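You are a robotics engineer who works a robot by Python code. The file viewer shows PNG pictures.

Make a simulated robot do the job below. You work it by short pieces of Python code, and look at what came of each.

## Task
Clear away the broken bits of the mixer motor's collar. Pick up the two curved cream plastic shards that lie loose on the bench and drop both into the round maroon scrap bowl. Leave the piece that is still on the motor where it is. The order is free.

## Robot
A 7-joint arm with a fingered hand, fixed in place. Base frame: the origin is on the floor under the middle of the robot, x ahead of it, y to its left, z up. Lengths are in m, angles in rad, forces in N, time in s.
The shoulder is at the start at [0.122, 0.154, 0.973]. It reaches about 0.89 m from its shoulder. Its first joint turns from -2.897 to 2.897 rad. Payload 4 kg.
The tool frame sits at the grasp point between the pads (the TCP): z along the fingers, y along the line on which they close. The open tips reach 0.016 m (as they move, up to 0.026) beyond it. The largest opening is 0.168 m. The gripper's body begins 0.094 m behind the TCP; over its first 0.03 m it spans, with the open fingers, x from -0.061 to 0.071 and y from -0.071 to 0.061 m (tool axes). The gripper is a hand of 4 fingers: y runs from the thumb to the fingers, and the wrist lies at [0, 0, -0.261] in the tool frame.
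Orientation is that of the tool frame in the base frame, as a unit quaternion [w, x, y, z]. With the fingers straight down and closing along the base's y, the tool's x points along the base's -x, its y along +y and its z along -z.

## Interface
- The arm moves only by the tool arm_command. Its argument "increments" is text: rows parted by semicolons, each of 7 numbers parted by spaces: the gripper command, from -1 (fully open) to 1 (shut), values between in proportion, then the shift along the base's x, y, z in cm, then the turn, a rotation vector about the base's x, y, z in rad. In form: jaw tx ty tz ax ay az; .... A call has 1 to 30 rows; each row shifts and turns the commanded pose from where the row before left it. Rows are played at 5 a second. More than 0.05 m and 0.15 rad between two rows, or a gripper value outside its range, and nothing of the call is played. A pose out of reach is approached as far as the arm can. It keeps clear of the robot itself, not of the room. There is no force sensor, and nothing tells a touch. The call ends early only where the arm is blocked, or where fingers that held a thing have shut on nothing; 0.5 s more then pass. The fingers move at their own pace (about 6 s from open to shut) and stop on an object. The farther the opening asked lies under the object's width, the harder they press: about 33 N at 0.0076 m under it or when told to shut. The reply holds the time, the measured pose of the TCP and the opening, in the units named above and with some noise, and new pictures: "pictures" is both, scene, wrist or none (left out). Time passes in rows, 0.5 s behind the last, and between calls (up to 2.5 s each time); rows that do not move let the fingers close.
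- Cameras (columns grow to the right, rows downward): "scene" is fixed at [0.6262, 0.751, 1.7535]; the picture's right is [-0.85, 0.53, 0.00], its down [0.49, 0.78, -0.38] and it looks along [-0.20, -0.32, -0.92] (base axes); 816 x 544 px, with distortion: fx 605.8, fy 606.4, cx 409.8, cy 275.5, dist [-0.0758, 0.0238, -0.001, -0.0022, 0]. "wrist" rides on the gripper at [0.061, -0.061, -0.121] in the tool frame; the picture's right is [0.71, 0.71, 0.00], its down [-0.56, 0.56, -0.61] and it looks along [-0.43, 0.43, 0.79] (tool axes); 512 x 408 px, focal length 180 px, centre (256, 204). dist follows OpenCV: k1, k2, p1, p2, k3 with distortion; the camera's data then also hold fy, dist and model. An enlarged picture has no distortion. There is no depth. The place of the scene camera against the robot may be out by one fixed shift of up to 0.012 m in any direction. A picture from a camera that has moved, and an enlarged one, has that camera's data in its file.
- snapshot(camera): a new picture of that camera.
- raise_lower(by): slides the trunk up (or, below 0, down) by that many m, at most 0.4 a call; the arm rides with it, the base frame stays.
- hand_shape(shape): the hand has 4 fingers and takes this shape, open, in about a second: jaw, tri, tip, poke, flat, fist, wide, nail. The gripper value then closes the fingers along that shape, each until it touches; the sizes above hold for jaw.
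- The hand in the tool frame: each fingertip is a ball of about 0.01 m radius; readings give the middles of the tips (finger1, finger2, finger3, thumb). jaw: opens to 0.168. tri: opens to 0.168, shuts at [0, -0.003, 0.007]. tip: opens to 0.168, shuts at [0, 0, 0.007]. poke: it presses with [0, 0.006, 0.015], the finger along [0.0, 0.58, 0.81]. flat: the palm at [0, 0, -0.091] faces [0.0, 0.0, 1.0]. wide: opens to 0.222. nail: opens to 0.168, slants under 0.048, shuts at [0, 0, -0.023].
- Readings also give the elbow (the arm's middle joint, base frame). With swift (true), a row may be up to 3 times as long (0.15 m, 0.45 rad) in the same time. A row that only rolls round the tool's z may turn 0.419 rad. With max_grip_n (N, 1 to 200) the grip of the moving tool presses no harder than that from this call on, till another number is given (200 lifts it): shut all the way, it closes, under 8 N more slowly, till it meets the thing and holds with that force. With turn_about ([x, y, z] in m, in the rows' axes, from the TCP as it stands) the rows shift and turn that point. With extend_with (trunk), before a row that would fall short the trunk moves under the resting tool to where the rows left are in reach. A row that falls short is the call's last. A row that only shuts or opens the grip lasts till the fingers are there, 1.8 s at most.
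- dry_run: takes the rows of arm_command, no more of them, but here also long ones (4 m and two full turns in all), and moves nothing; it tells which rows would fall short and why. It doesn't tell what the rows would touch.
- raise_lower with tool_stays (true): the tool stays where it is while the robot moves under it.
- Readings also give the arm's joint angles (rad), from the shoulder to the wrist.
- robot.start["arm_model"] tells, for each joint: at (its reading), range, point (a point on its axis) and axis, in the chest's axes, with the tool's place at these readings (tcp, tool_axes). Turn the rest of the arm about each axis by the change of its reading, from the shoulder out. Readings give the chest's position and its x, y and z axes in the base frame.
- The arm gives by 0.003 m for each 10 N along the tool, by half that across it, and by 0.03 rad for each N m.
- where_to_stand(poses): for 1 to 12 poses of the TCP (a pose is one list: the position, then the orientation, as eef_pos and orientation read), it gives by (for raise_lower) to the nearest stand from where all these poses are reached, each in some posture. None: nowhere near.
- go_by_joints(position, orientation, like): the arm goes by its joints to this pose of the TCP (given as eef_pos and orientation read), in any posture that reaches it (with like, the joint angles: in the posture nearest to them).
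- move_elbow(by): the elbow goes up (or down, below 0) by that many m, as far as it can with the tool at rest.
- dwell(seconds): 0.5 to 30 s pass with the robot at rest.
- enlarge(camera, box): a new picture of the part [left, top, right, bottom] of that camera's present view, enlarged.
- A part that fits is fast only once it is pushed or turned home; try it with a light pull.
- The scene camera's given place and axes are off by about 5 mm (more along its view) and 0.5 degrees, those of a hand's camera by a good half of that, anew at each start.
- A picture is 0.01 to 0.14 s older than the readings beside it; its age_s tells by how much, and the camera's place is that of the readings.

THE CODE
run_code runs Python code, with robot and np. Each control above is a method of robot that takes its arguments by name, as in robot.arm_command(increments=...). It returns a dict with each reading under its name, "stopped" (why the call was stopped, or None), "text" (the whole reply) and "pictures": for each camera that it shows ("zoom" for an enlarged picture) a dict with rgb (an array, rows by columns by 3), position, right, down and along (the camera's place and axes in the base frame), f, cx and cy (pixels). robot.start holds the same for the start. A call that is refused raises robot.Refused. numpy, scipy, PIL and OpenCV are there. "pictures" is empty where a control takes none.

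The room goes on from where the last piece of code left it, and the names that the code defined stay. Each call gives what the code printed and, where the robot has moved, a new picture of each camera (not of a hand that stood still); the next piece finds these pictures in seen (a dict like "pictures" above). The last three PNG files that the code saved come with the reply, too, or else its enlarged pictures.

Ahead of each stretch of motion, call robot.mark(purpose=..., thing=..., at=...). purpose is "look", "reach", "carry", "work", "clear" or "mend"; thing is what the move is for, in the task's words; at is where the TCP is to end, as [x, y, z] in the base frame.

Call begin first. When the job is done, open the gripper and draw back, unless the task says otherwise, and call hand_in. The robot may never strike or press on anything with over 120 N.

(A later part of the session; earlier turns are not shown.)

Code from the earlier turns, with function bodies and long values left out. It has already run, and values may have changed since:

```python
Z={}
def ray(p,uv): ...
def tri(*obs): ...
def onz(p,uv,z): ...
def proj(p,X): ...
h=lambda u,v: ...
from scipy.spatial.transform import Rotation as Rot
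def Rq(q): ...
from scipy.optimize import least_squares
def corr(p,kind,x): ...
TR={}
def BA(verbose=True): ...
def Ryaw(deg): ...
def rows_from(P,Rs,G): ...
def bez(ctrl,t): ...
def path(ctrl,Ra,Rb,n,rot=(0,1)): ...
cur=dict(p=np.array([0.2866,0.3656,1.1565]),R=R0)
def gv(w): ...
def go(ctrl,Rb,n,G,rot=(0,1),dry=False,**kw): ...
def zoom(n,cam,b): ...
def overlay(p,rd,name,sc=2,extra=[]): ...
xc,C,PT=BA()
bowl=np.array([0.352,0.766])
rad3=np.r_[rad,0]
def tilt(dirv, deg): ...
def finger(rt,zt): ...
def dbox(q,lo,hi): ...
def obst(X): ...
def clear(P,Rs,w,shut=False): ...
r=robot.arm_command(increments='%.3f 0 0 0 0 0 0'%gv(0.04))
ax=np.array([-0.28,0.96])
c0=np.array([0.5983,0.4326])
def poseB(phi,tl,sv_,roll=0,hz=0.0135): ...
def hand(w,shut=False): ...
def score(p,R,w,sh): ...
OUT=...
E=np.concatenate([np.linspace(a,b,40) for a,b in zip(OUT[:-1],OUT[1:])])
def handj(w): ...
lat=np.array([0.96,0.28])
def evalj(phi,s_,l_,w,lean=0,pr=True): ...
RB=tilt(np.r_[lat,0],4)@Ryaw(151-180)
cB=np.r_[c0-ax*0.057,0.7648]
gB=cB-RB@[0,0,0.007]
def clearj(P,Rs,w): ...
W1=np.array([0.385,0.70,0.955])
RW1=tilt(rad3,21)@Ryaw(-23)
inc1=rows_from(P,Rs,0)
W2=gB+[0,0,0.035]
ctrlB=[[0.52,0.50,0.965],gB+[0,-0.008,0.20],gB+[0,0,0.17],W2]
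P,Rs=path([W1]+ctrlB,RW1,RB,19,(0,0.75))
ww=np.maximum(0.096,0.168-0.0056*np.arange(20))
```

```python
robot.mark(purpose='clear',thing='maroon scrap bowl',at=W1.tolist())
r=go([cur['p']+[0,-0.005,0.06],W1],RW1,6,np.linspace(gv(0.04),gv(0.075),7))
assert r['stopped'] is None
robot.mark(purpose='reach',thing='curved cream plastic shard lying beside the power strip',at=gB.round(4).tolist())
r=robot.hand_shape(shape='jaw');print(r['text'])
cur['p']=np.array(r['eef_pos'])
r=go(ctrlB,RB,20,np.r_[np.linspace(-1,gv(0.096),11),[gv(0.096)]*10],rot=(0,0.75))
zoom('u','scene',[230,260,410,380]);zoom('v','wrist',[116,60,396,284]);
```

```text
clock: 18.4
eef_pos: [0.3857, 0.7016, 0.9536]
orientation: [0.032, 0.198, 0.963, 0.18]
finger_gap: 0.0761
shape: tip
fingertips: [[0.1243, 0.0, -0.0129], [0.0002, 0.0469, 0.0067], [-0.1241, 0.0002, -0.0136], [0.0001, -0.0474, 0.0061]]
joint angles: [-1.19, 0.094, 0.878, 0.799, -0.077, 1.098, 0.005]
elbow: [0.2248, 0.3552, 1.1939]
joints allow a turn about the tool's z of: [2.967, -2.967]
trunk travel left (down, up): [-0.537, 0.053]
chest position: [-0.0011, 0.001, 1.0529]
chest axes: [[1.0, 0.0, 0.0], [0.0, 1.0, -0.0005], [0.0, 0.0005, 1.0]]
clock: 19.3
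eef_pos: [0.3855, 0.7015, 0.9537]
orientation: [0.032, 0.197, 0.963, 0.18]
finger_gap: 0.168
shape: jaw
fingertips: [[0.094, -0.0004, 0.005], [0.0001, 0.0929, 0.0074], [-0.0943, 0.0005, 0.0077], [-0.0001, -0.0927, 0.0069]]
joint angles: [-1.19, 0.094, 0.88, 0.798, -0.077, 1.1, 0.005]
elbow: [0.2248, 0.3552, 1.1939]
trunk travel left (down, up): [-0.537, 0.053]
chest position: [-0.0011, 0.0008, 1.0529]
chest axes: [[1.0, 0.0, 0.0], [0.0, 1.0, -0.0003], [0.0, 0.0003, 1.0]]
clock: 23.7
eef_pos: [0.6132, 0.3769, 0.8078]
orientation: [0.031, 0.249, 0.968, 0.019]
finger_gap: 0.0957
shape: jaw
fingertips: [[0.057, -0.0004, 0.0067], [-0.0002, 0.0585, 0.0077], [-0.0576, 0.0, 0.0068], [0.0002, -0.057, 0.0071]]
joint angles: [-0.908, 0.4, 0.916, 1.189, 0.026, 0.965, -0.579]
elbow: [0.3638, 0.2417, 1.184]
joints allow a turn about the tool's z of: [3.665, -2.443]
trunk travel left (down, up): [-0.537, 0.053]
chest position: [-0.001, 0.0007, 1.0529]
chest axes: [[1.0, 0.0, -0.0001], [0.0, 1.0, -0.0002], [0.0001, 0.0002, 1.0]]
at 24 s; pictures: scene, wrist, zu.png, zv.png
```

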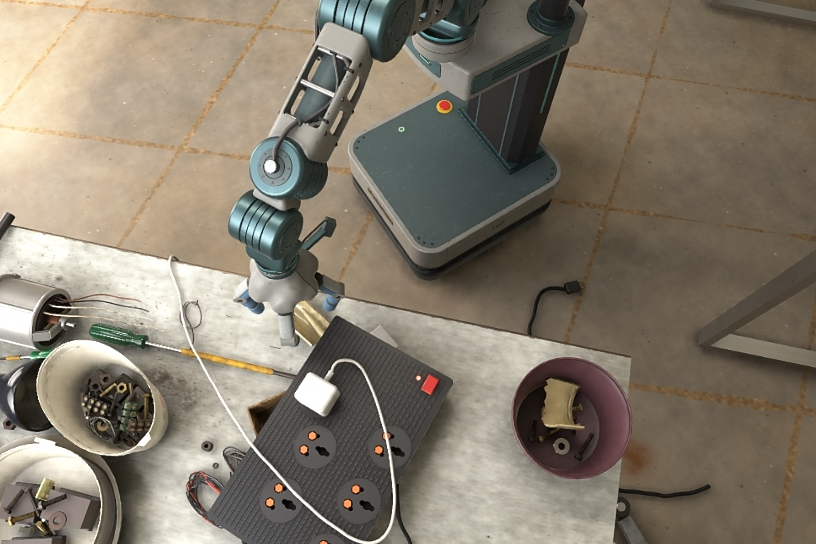

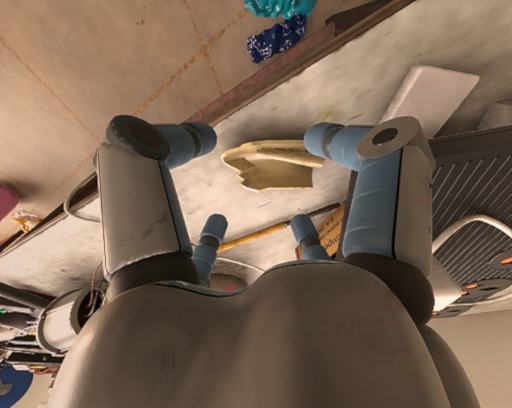

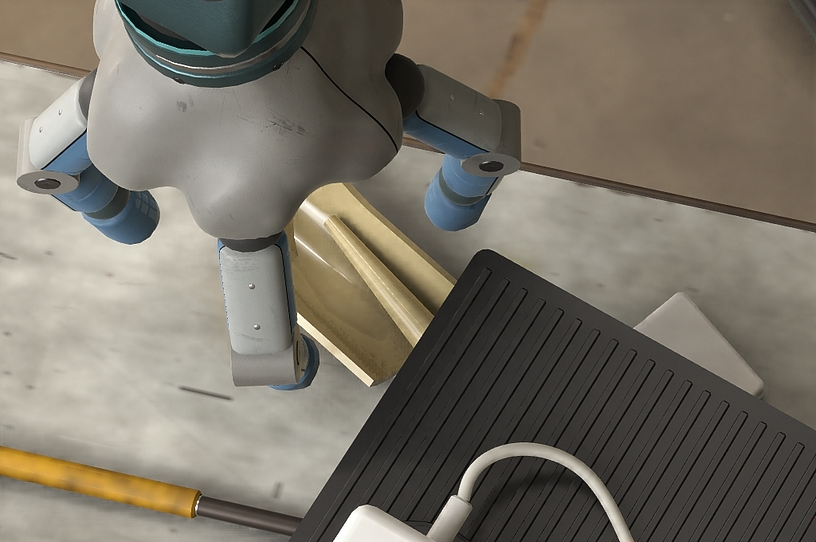

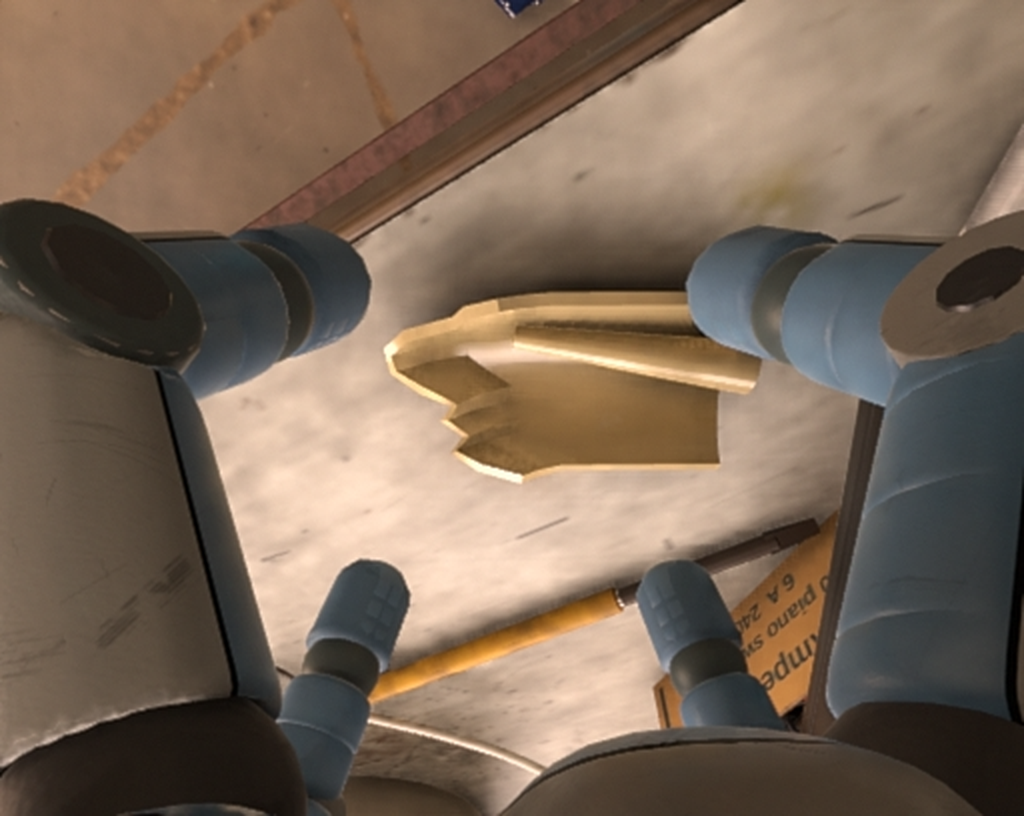

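```python
Cv=corr(Z['v'],'w',xc)
ob=dict(corner=(719,464),tipL=(453,454),tipM=(441,421),step2=(521,484),_line1=(516,539),_line2=(568,518),_dot=(581,176),_dot2=(424,220),step=(498,300),ribend=(516,337))
for n,uv in ob.items(): print(n,(proj(Cv,PT[n])*2-uv).round(1));TR[n].append(('v',h(*uv)))
old=dict(PT);xc,C,PT2=BA(False);print(xc[:13].round(4))
for n in ob: print(n,(PT2[n]-old[n]).round(4))
overlay(Z['v'],r,'o2.png',extra=list(OUT))
```

```text
corner [-1.8  5.6]
tipL [-0.4  1.7]
tipM [1.9 3.5]
step2 [1.4 0.7]
_line1 [1.3 0.7]
_line2 [0.4 0.9]
_dot [0.2 4.7]
_dot2 [1.3 6.3]
step [0.8 9.5]
ribend [-1.4  2.9]
[-2.000e-04  6.300e-03  7.200e-03 -7.400e-03  1.200e-03  7.300e-03
 -3.900e-03  3.300e-03  1.200e-03 -6.900e-03  2.900e-03  5.500e-03
  7.505e-01]
corner [-0.0004 -0.0011 -0.0001]
tipL [-0.0003 -0.001   0.0007]
tipM [-0.0003 -0.0012  0.0004]
step2 [-0.0003 -0.0013  0.0009]
_line1 [-0.0004 -0.0013  0.0005]
_line2 [-0.0003 -0.0012  0.0005]
_dot [-0.0001 -0.001   0.0005]
_dot2 [-0.0003 -0.0011  0.0005]
step [-0.0005 -0.0012 -0.0001]
ribend [-0.0003 -0.0009  0.0008]
at 24 s; pictures: o2.png
```

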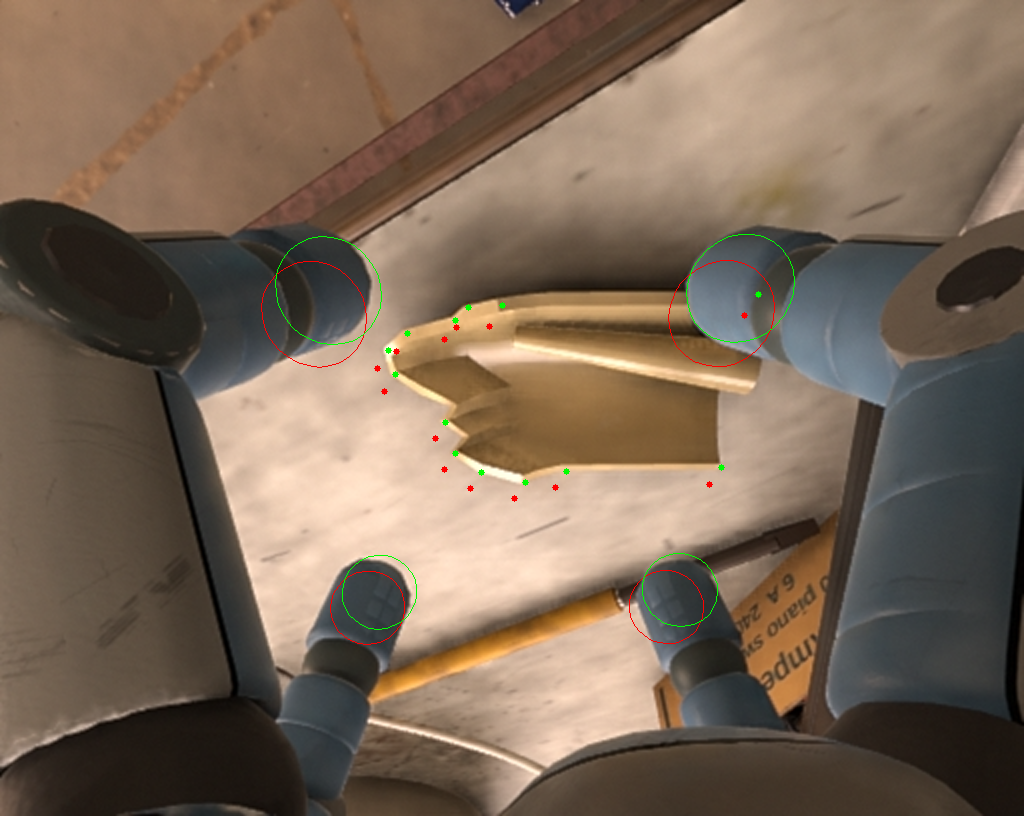

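```python
cur['p']=np.array(r['eef_pos'])
r=go([[0.6132,0.3769,0.772]],RB,5,gv(0.096))
zoom('w1','scene',[230,260,410,380]);zoom('w2','wrist',[116,60,396,284]);
```

```text
clock: 25.1
eef_pos: [0.6125, 0.375, 0.7704]
orientation: [0.03, 0.25, 0.968, 0.018]
finger_gap: 0.0957
shape: jaw
fingertips: [[0.057, -0.0004, 0.0067], [-0.0002, 0.0585, 0.0077], [-0.0576, 0.0, 0.0068], [0.0002, -0.057, 0.0071]]
joint angles: [-0.937, 0.438, 0.995, 1.18, 0.023, 0.899, -0.585]
elbow: [0.369, 0.2453, 1.1654]
joints allow a turn about the tool's z of: [3.665, -2.443]
trunk travel left (down, up): [-0.537, 0.053]
chest position: [-0.0011, 0.0007, 1.0522]
chest axes: [[1.0, 0.0, 0.0], [0.0, 1.0, -0.0002], [0.0, 0.0002, 1.0]]
at 25 s; pictures: scene, wrist, zw1.png, zw2.png
```

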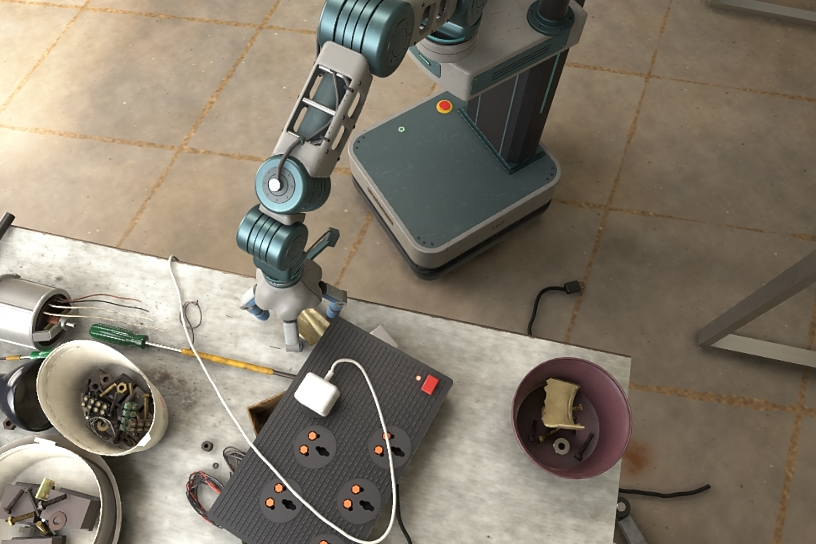

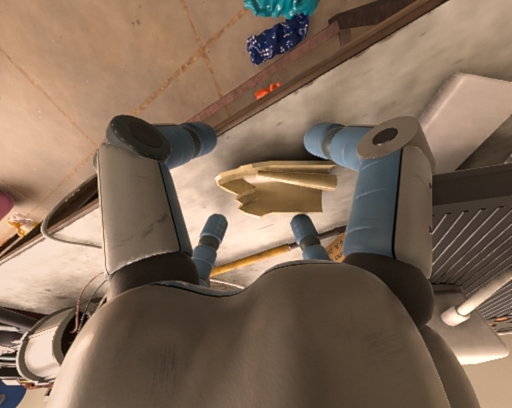

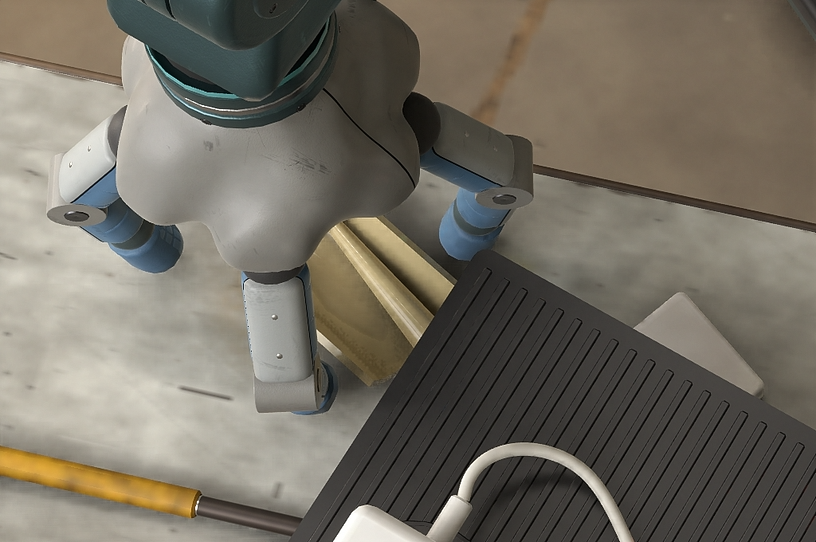

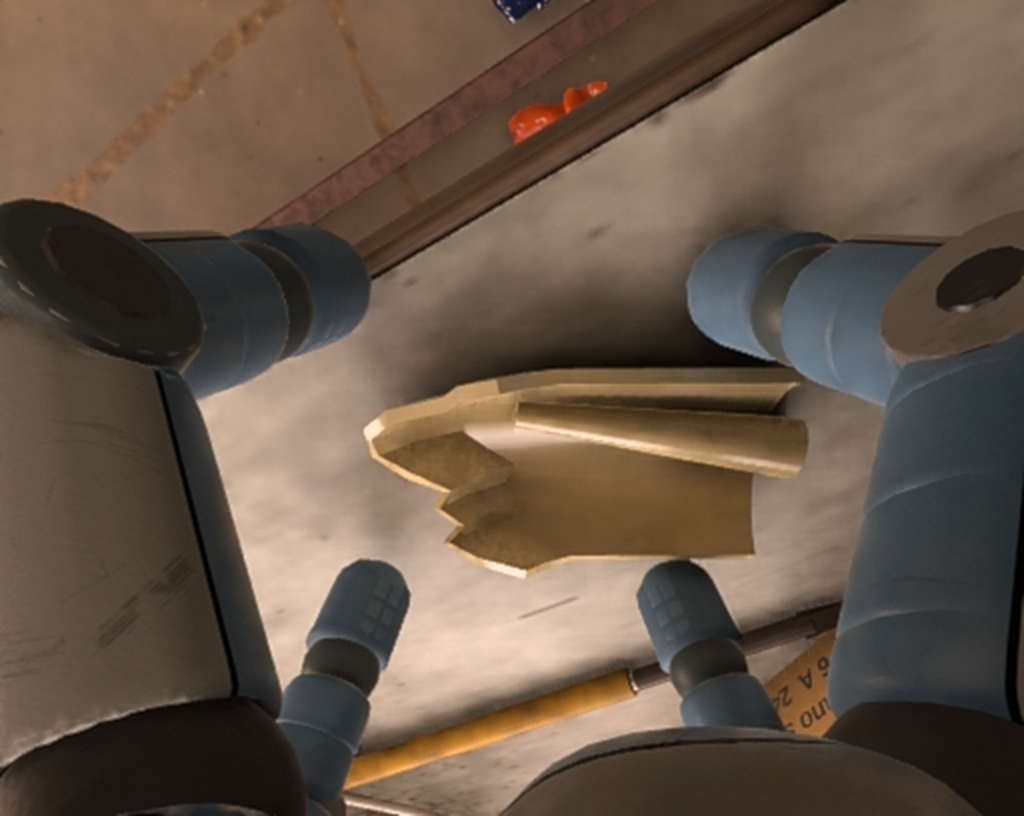

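```python
r=robot.arm_command(increments='1 -0.05 0.3 0 0 0 0; 1 0 0 0 0 0 0',max_grip_n=9);print(r['text'])
zoom('w1','scene',[230,260,410,380]);zoom('w2','wrist',[116,60,396,284]);
```

```text
clock: 26.0
eef_pos: [0.6129, 0.3784, 0.7724]
orientation: [0.03, 0.249, 0.968, 0.02]
finger_gap: 0.0752
shape: jaw
fingertips: [[0.0484, -0.0001, 0.0072], [-0.0004, 0.0481, 0.0073], [-0.0483, -0.0003, 0.0067], [-0.0001, -0.0464, 0.0077]]
joint angles: [-0.934, 0.429, 1.002, 1.164, 0.023, 0.906, -0.579]
elbow: [0.3724, 0.2469, 1.1654]
joints allow a turn about the tool's z of: [3.665, -2.443]
trunk travel left (down, up): [-0.537, 0.053]
chest position: [-0.0011, 0.0007, 1.0522]
chest axes: [[1.0, 0.0, 0.0], [0.0, 1.0, -0.0002], [0.0, 0.0002, 1.0]]
at 26 s; pictures: scene, wrist, zw1.png, zw2.png
```

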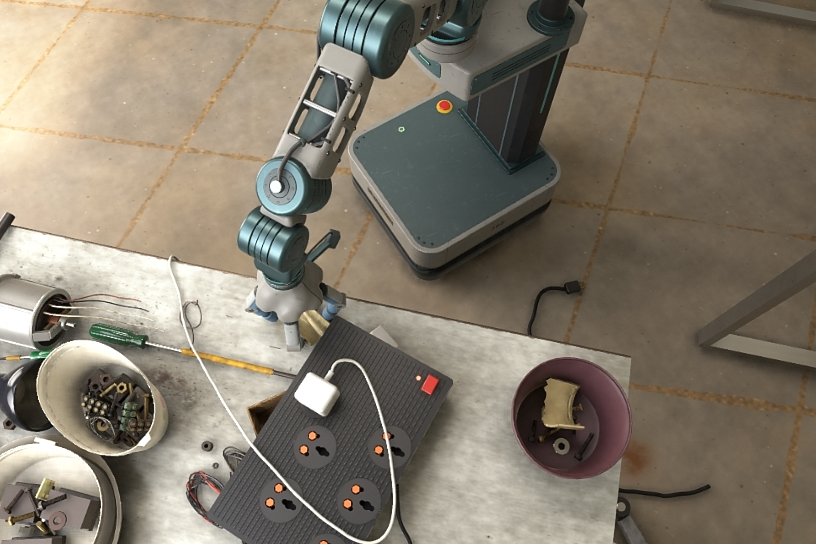

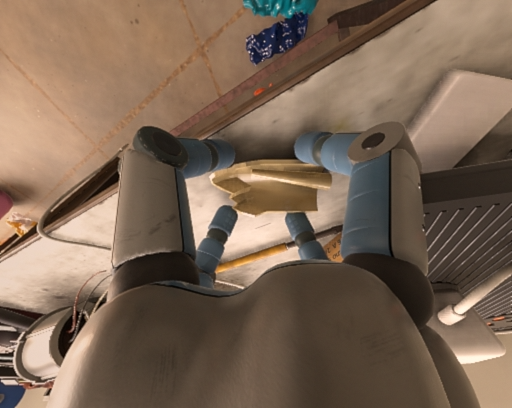

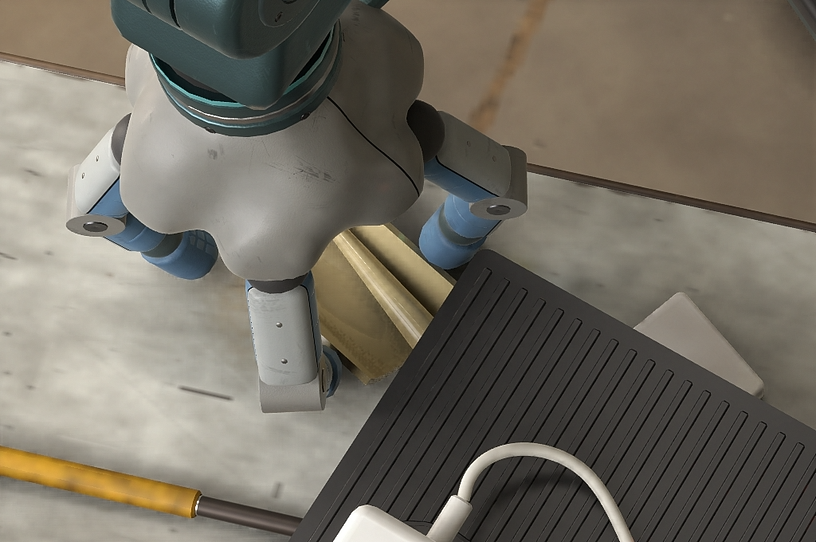

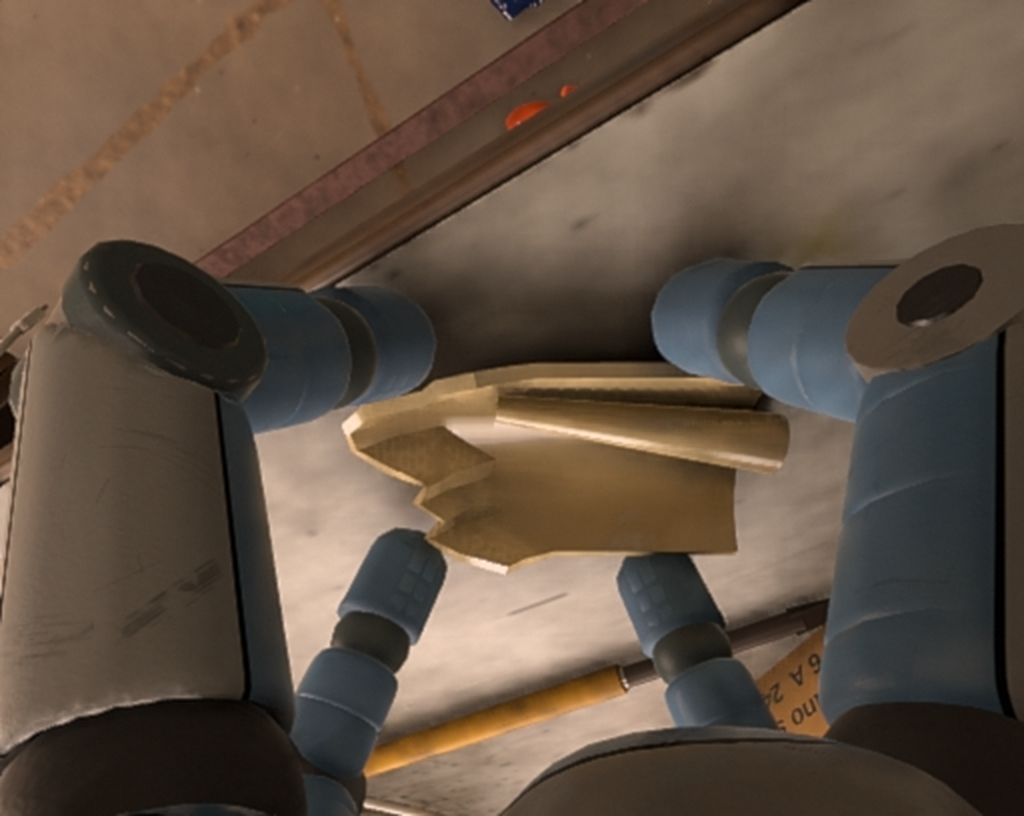

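```python
r=robot.snapshot(camera='wrist');print(r['text'])
zoom('w1','scene',[230,260,410,380]);r=zoom('w2','wrist',[156,90,356,250]);print(r['text'])
```

```text
taken
2.55 times; it has an f, cx and cy of its own
at 26 s; pictures: zw1.png, zw2.png
```

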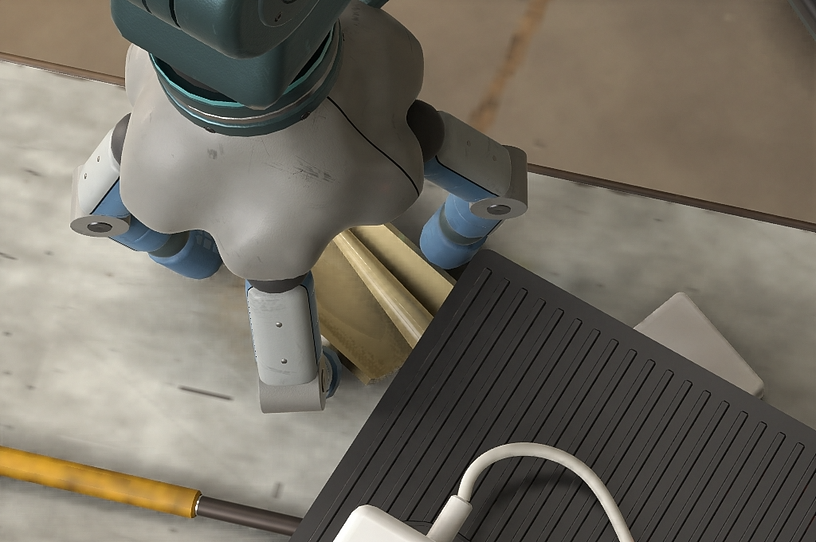

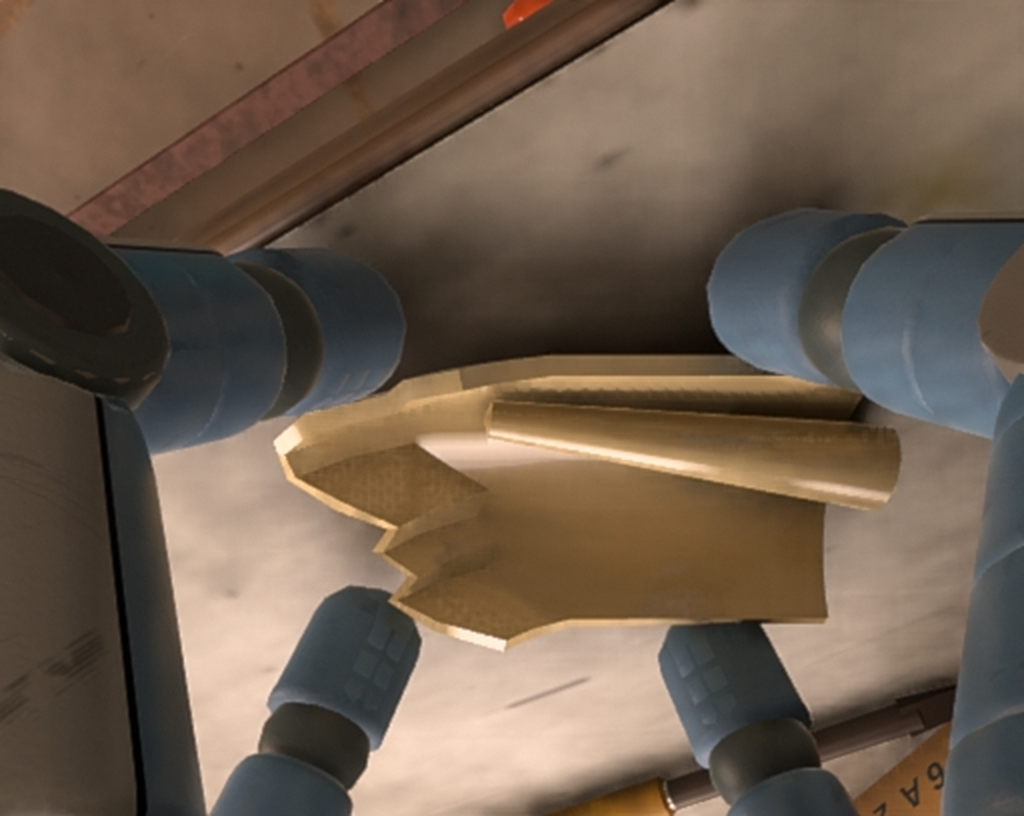

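```python
r=robot.arm_command(increments='1 0 0 0 0 0 0');print(r['text'])
zoom('w1','scene',[230,260,410,380]);zoom('w2','wrist',[156,90,356,250]);
```

```text
clock: 27.1
eef_pos: [0.6129, 0.3783, 0.7723]
orientation: [0.03, 0.249, 0.968, 0.02]
finger_gap: 0.0633
shape: jaw
fingertips: [[0.0451, -0.0005, 0.006], [0.0, 0.0464, 0.0055], [-0.037, -0.0002, 0.0061], [-0.0005, -0.0367, 0.0059]]
joint angles: [-0.934, 0.429, 1.002, 1.164, 0.023, 0.904, -0.579]
elbow: [0.3724, 0.2469, 1.1654]
joints allow a turn about the tool's z of: [3.665, -2.443]
trunk travel left (down, up): [-0.537, 0.053]
chest position: [-0.001, 0.0007, 1.0522]
chest axes: [[1.0, 0.0, -0.0001], [0.0, 1.0, -0.0002], [0.0001, 0.0002, 1.0]]
at 27 s; pictures: scene, wrist, zw1.png, zw2.png
```

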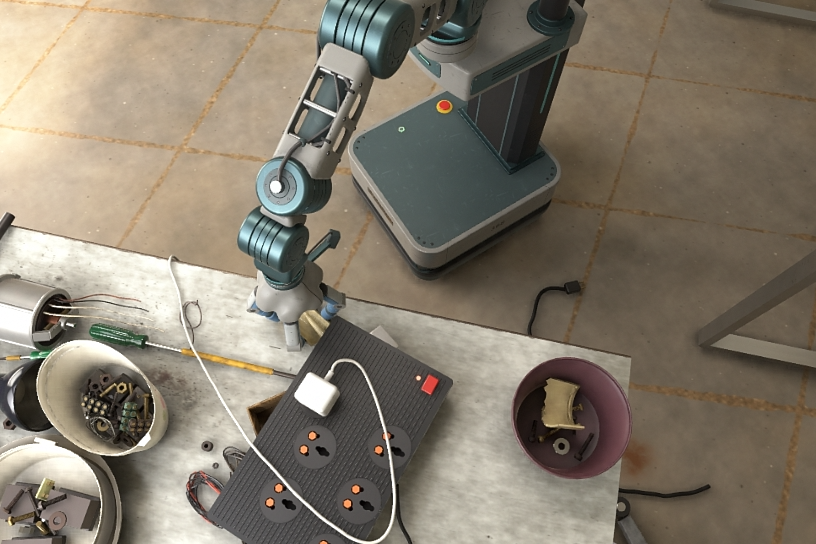

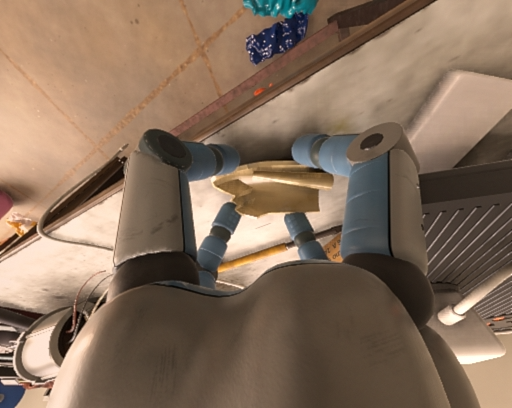

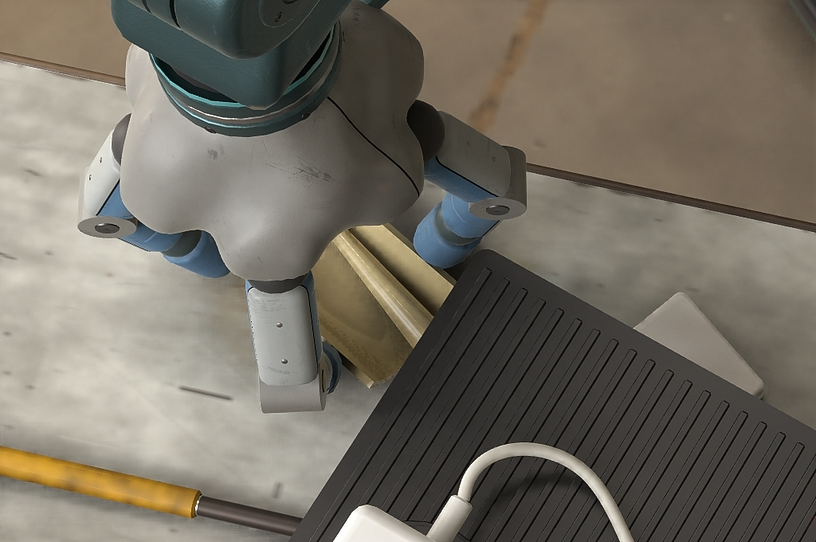

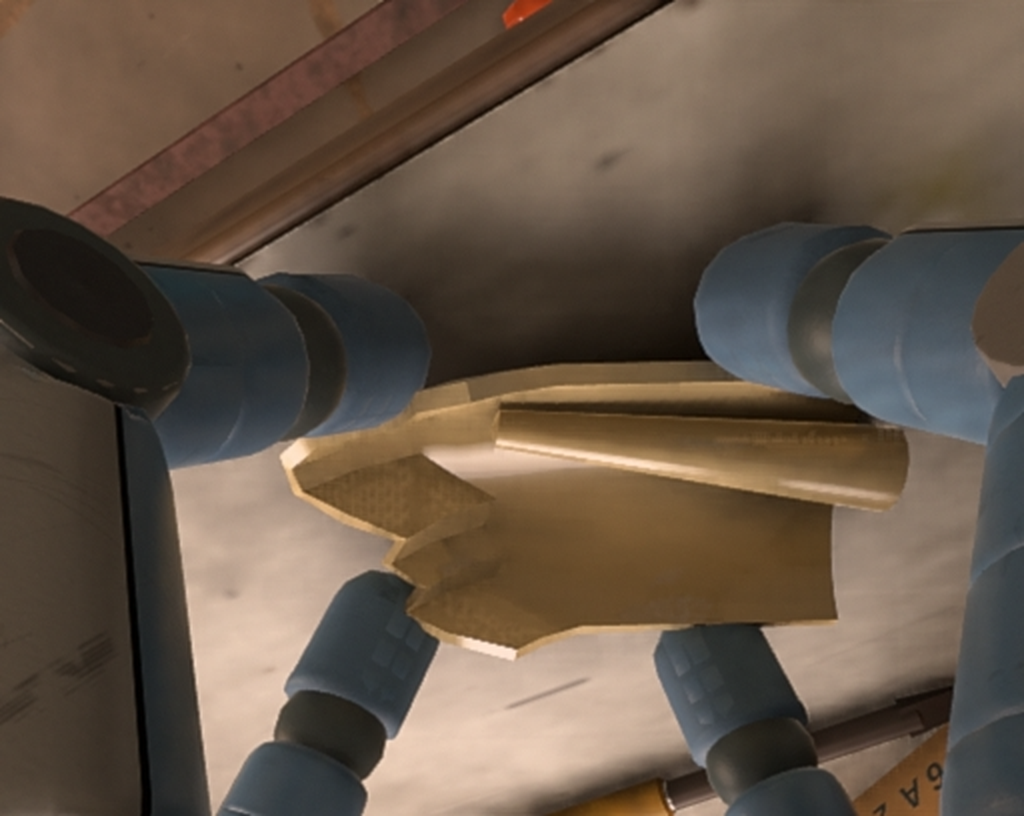

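```python
dB=np.r_[bowl,0.885]
robot.mark(purpose='carry',thing='second cream plastic shard to the maroon scrap bowl',at=dB.tolist())
cur['p']=np.array(r['eef_pos'])
r=go([cur['p']+[0.003,-0.006,0.02],cur['p']+[0.005,-0.014,0.055]],RB,6,1)
zoom('w1','scene',[230,260,410,380]);zoom('w2','wrist',[156,90,356,250]);
```

```text
clock: 28.2
eef_pos: [0.6157, 0.3691, 0.8055]
orientation: [0.031, 0.25, 0.968, 0.019]
finger_gap: 0.0435
shape: jaw
fingertips: [[0.0341, 0.0, 0.0063], [-0.0002, 0.0348, 0.0061], [-0.0275, 0.0, 0.0069], [-0.0002, -0.0295, 0.0056]]
joint angles: [-0.925, 0.435, 0.922, 1.189, 0.023, 0.96, -0.595]
elbow: [0.3675, 0.2389, 1.1842]
joints allow a turn about the tool's z of: [3.665, -2.443]
trunk travel left (down, up): [-0.537, 0.053]
chest position: [-0.0012, 0.0006, 1.0522]
chest axes: [[1.0, 0.0, 0.0001], [0.0, 1.0, 0.0], [-0.0001, 0.0, 1.0]]
stopped in row 4: the held thing left the tool; the commanded pose is now the measured one
at 29 s; pictures: scene, wrist, zw1.png, zw2.png
```

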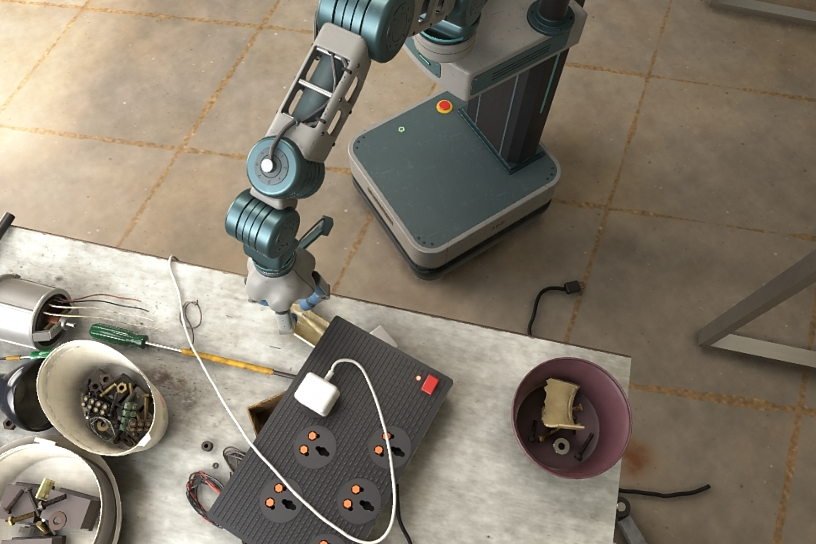

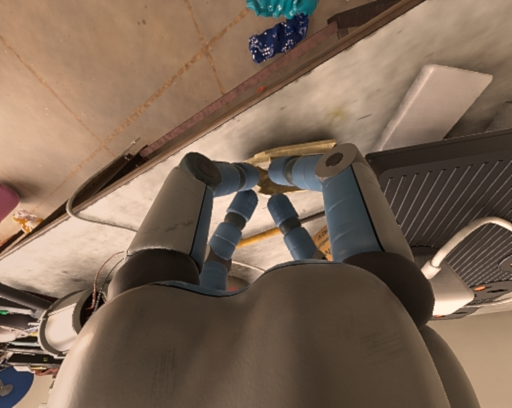

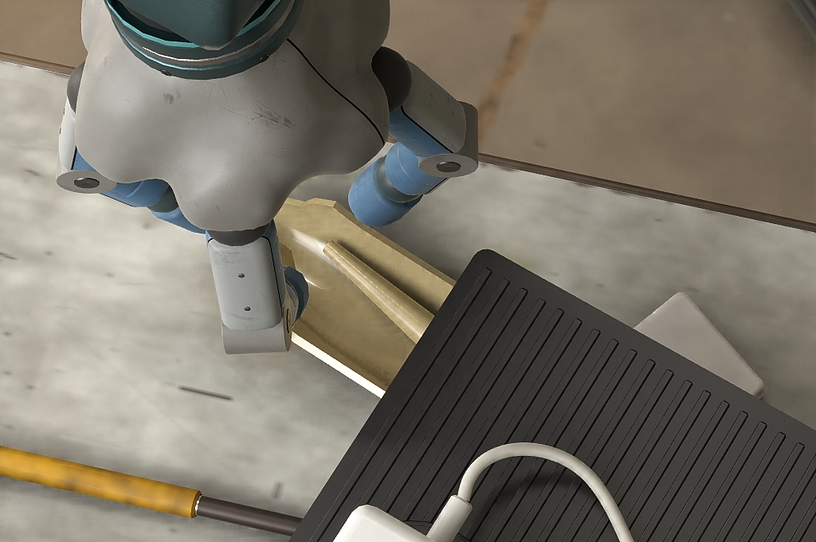

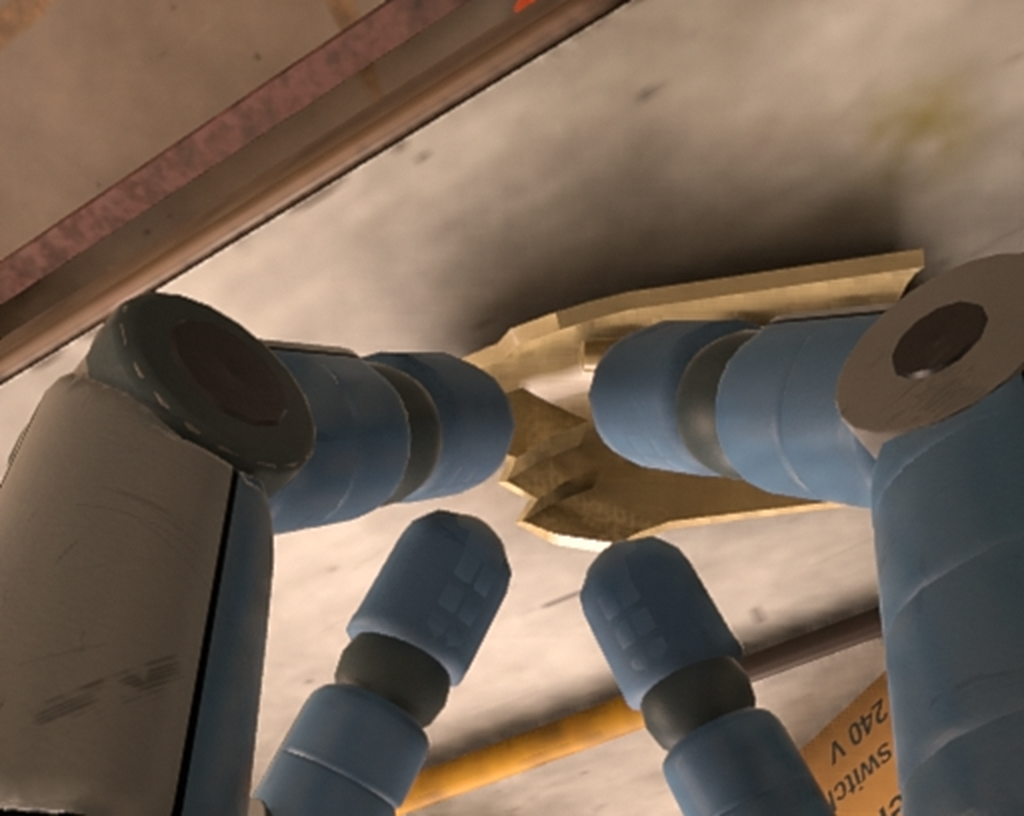

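```python
rs=r;Cw=corr(Z['w2'],'w',xc);Cs=corr(Z['w1'],'s',xc)
sh=np.array([-0.0003,-0.0011,0.0005]);M={k:np.array(v)+sh for k,v in PT.items()};M.update({k:PT2[k] for k in ob})
cM=np.r_[c0-ax*0.045,0.765]
def fitpose(obs,x0=np.zeros(6)):
    def T(x,X): return Rot.from_rotvec(x[3:]).apply(X-cM)+cM+x[:3]
    def res(x): return np.concatenate([(proj(c,T(x,M[n]))-uv)/c['f']*((M[n]-c['position'])@c['along'])*1e3 for c,n,uv in obs]+[[x[2]*500]])
    o=least_squares(res,x0);print('pose',o.x[:3].round(4),np.degrees(o.x[3:]).round(1),'res mm',o.fun.round(1))
    return o.x,(lambda X:T(o.x,np.array(X)))
obs=[(Cw,n,h(*uv)) for n,uv in dict(corner2=(922,250),step=(555,314),t1=(510,328),tipM=(498,482),tipL=(517,523),step2=(600,552),ribend=(585,355)).items()]+[(Cs,n,uv) for n,uv in dict(step=(335,203),ribend=(329,247),t1=(318,198)).items()]
xp,Tn=fitpose(obs)
for n in ['corner','corner2','ribtop','ribend','mid','step2','tipL','tipM','t5','t4','step']: print(n,Tn(M[n]).round(4))
# inner shape of the domed end, from the earlier views
print('fold1',tri((C['j'],h(343,562)),(C['h'],h(348,330)),(C['v'],h(510,386)),(C['p'],h(383,95))))
print('fold0',tri((C['j'],h(262,578)),(C['h'],h(297,255)),(C['v'],h(467,356)),(C['p'],h(325,210))))
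print('-x mid',tri((C['v'],h(556,292)),(C['h'],h(440,238)),(C['j'],h(300,392))))
zoom('x1','scene',[255,270,375,360]);zoom('x2','wrist',[156,90,356,250]);
```

```text
pose [ 0.0024  0.0088 -0.0004] [ 4.6 -1.2  9.3] res mm [-0.5  1.  -0.7  0.1 -0.5 -0.5 -0.3 -0.5 -0.6 -0.3  2.4  0.4 -0.3  0.2
  0.8  0.   0.2 -0.4 -0.3  0.2 -0.2]
corner [0.6166 0.4483 0.772 ]
corner2 [0.5709 0.4266 0.7656]
ribtop [0.5887 0.4418 0.7644]
ribend [0.6088 0.3786 0.758 ]
mid [0.6361 0.4063 0.7713]
step2 [0.6419 0.3951 0.7754]
tipL [0.6446 0.3747 0.7681]
tipM [0.638  0.369  0.7638]
t5 [0.6312 0.3516 0.7597]
t4 [0.6249 0.3476 0.7597]
step [0.5982 0.3683 0.7665]
fold1 (array([0.6211, 0.3743, 0.7543]), [0.0002, 0.0001, 0.0002, 0.0001])
fold0 (array([0.6153, 0.36  , 0.7533]), [0.0005, 0.0006, 0.0004, 0.0001])
-x mid (array([0.5855, 0.3757, 0.7682]), [0.0003, 0.0023, 0.0025])
at 29 s; pictures: zx1.png, zx2.png
```

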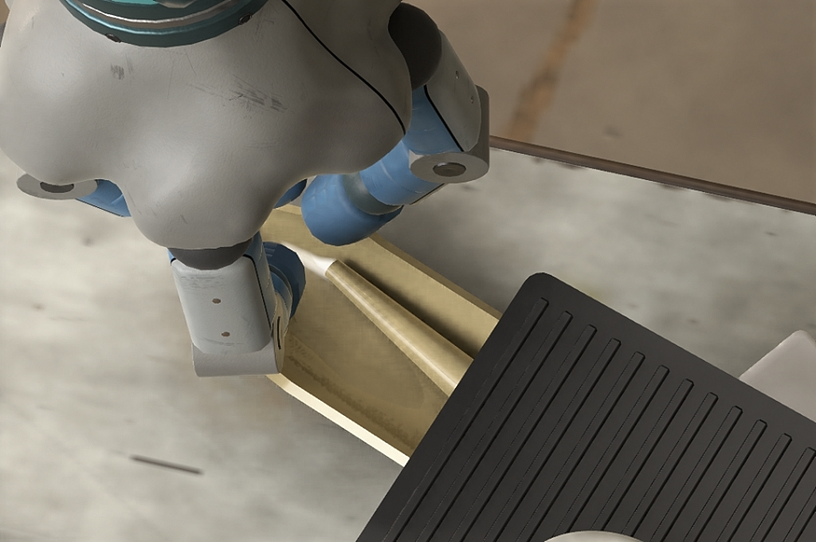

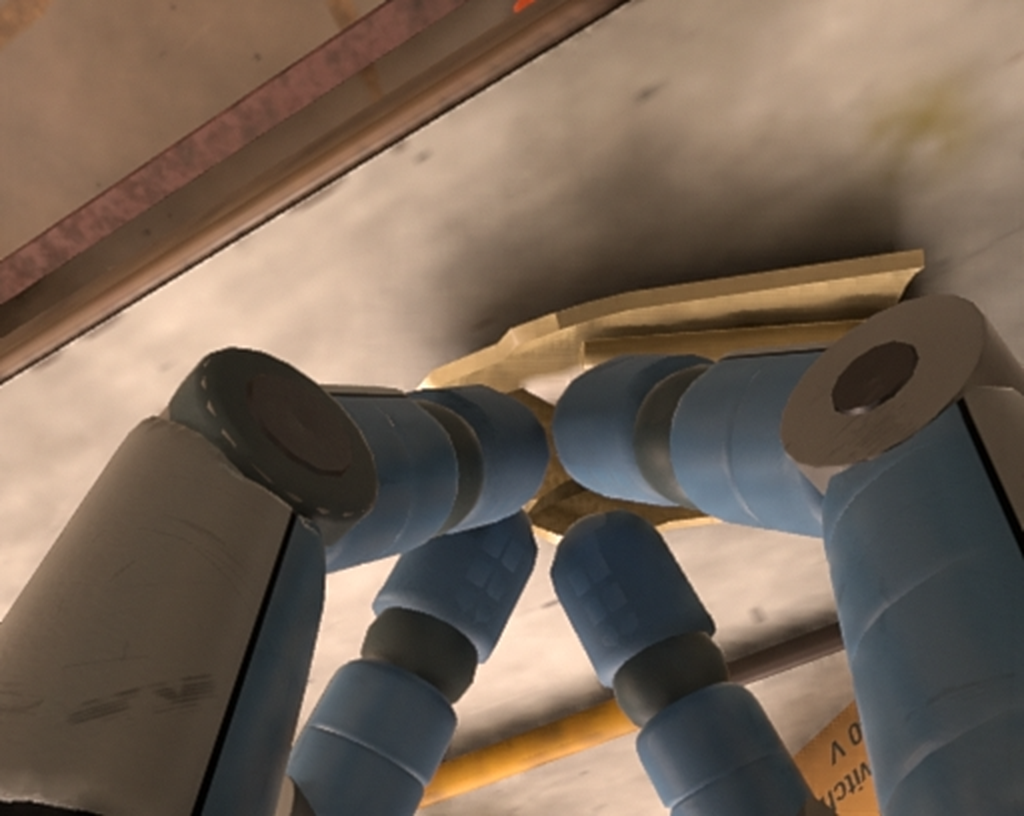

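```python
ball=Tn(np.r_[c0-ax*0.057+lat*0.003+sh[:2],0.764]);print(ball)
RD=Ryaw(-20);wD=0.066
pD=np.r_[ball[:2],0.7645]-RD@[0,wD/2+0.01,0.007];print(pD)
robot.mark(purpose='mend',thing='slipped cream plastic shard: slide it out from beside the power strip',at=pD.round(4).tolist())
cur['p']=np.array(rs['eef_pos']);cur['R']=Rq(rs['orientation'])
print(clearj([cur['p'],pD+[0,0,0.028],pD],[cur['R'],RD,RD],wD))
r=go([pD+[0,0,0.028]],RD,9,gv(wD))
assert r['finger_gap']>0.058
r=go([pD],RD,4,gv(wD))
zoom('x1','scene',[230,260,410,380]);zoom('x2','wrist',[156,110,396,302]);
```

```text
[0.62111999 0.38765745 0.76282911]
[0.60641312 0.34725067 0.7715    ]
{'strip': (0.0211, 'f1', 0), 'charger': (0.0372, 'f2', 0), 'cable': (0.0702, 'f2', 0), 'rim': (0.3085, 'f1', 0), 'bench': (0.0045, 'f2', 2)}
clock: 31.7
eef_pos: [0.6078, 0.3478, 0.8007]
orientation: [0.001, 0.176, 0.984, 0.001]
finger_gap: 0.0657
shape: jaw
fingertips: [[0.0428, 0.0001, 0.0063], [-0.0005, 0.0416, 0.0069], [-0.0419, -0.0001, 0.0071], [-0.0001, -0.0432, 0.0065]]
joint angles: [-0.881, 0.419, 0.918, 1.213, 0.002, 1.005, -0.757]
elbow: [0.3725, 0.2288, 1.1849]
joints allow a turn about the tool's z of: [3.84, -2.269]
trunk travel left (down, up): [-0.537, 0.053]
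chest position: [-0.0011, 0.0007, 1.0522]
chest axes: [[1.0, 0.0, 0.0], [0.0, 1.0, -0.0002], [0.0, 0.0002, 1.0]]
clock: 32.8
eef_pos: [0.6068, 0.3497, 0.7756]
orientation: [0.005, 0.176, 0.984, 0.004]
finger_gap: 0.0661
shape: jaw
fingertips: [[0.0428, 0.0001, 0.0063], [-0.0005, 0.0416, 0.0069], [-0.0419, -0.0001, 0.0071], [-0.0001, -0.0432, 0.0065]]
joint angles: [-0.878, 0.414, 0.967, 1.22, -0.005, 0.942, -0.752]
elbow: [0.3795, 0.2334, 1.1696]
joints allow a turn about the tool's z of: [3.84, -2.269]
trunk travel left (down, up): [-0.537, 0.053]
chest position: [-0.0015, 0.0005, 1.0524]
chest axes: [[1.0, 0.0001, 0.0005], [-0.0001, 1.0, 0.0], [-0.0005, 0.0, 1.0]]
at 33 s; pictures: scene, wrist, zx1.png, zx2.png
```

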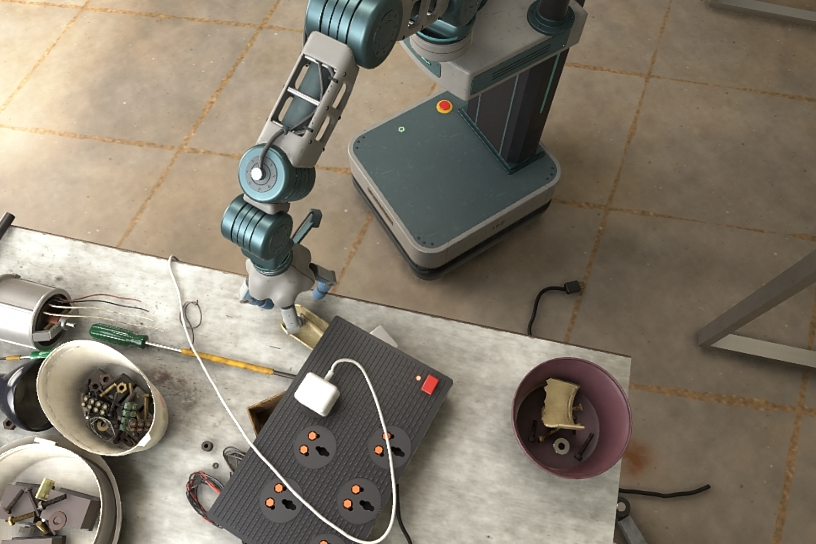

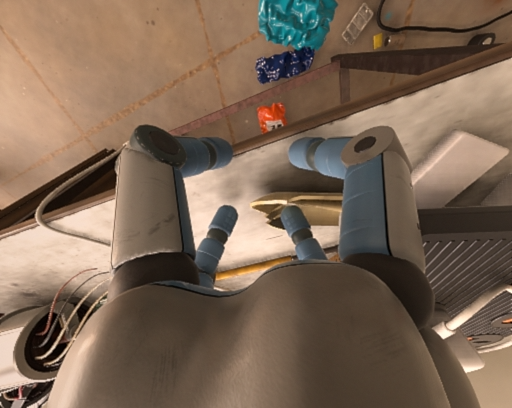

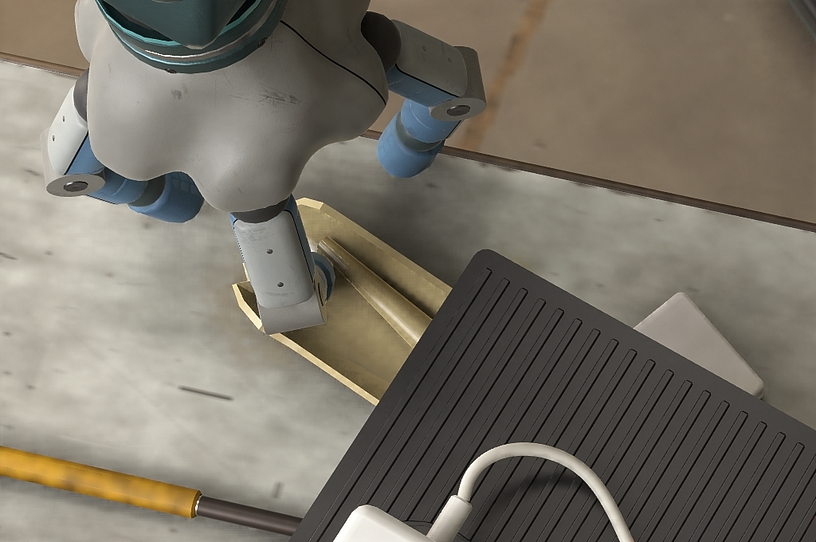

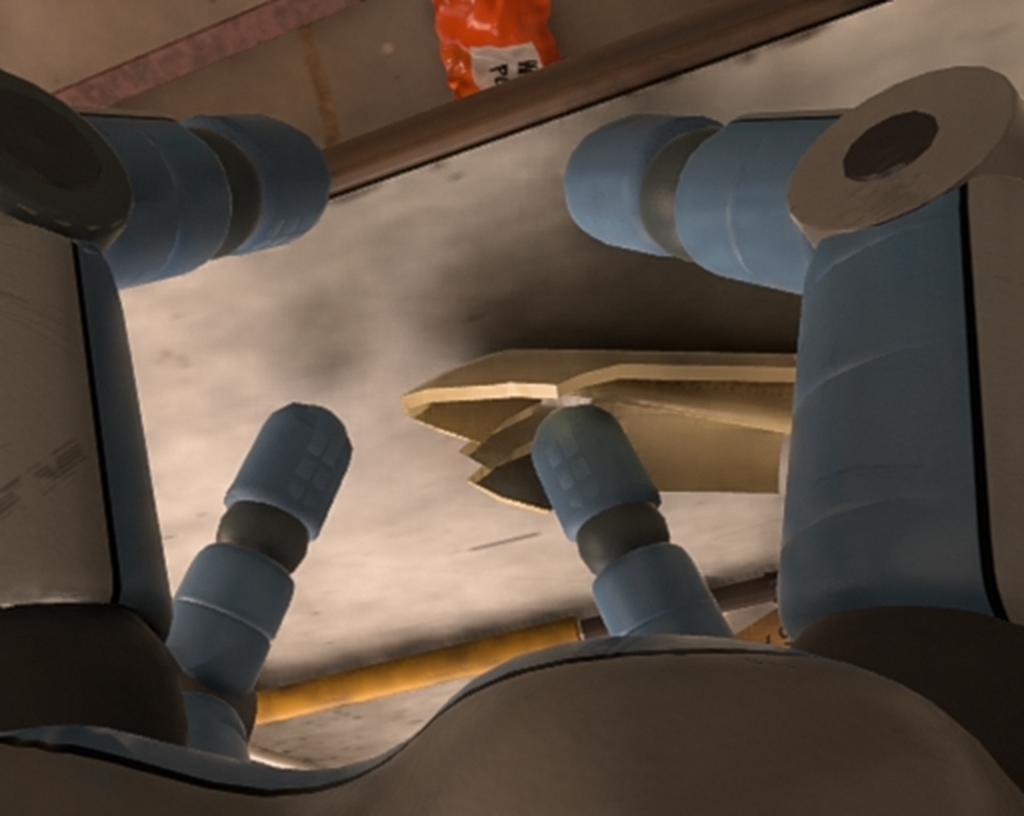

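```python
pE=cur['p']+[0.032,-0.036,0.0022]
robot.mark(purpose='mend',thing='slipped cream plastic shard: slide it out from beside the power strip',at=pE.round(4).tolist())
r=go([cur['p']+[0.002,-0.002,0.0028],pE],RD,8,gv(wD))
zoom('x1','scene',[205,245,385,365]);zoom('x2','wrist',[156,110,396,302]);
```

```text
clock: 34.8
eef_pos: [0.6376, 0.3115, 0.7766]
orientation: [0.003, 0.173, 0.985, 0.003]
finger_gap: 0.066
shape: jaw
fingertips: [[0.0428, 0.0001, 0.0063], [-0.0005, 0.0416, 0.0069], [-0.0419, -0.0001, 0.0071], [-0.0001, -0.0432, 0.0065]]
joint angles: [-0.792, 0.398, 1.004, 1.147, -0.005, 0.986, -0.824]
elbow: [0.3994, 0.2123, 1.1639]
joints allow a turn about the tool's z of: [3.84, -2.269]
trunk travel left (down, up): [-0.537, 0.053]
chest position: [-0.0013, 0.0006, 1.0522]
chest axes: [[1.0, 0.0, 0.0002], [0.0, 1.0, -0.0001], [-0.0002, 0.0001, 1.0]]
at 35 s; pictures: scene, wrist, zx1.png, zx2.png
```

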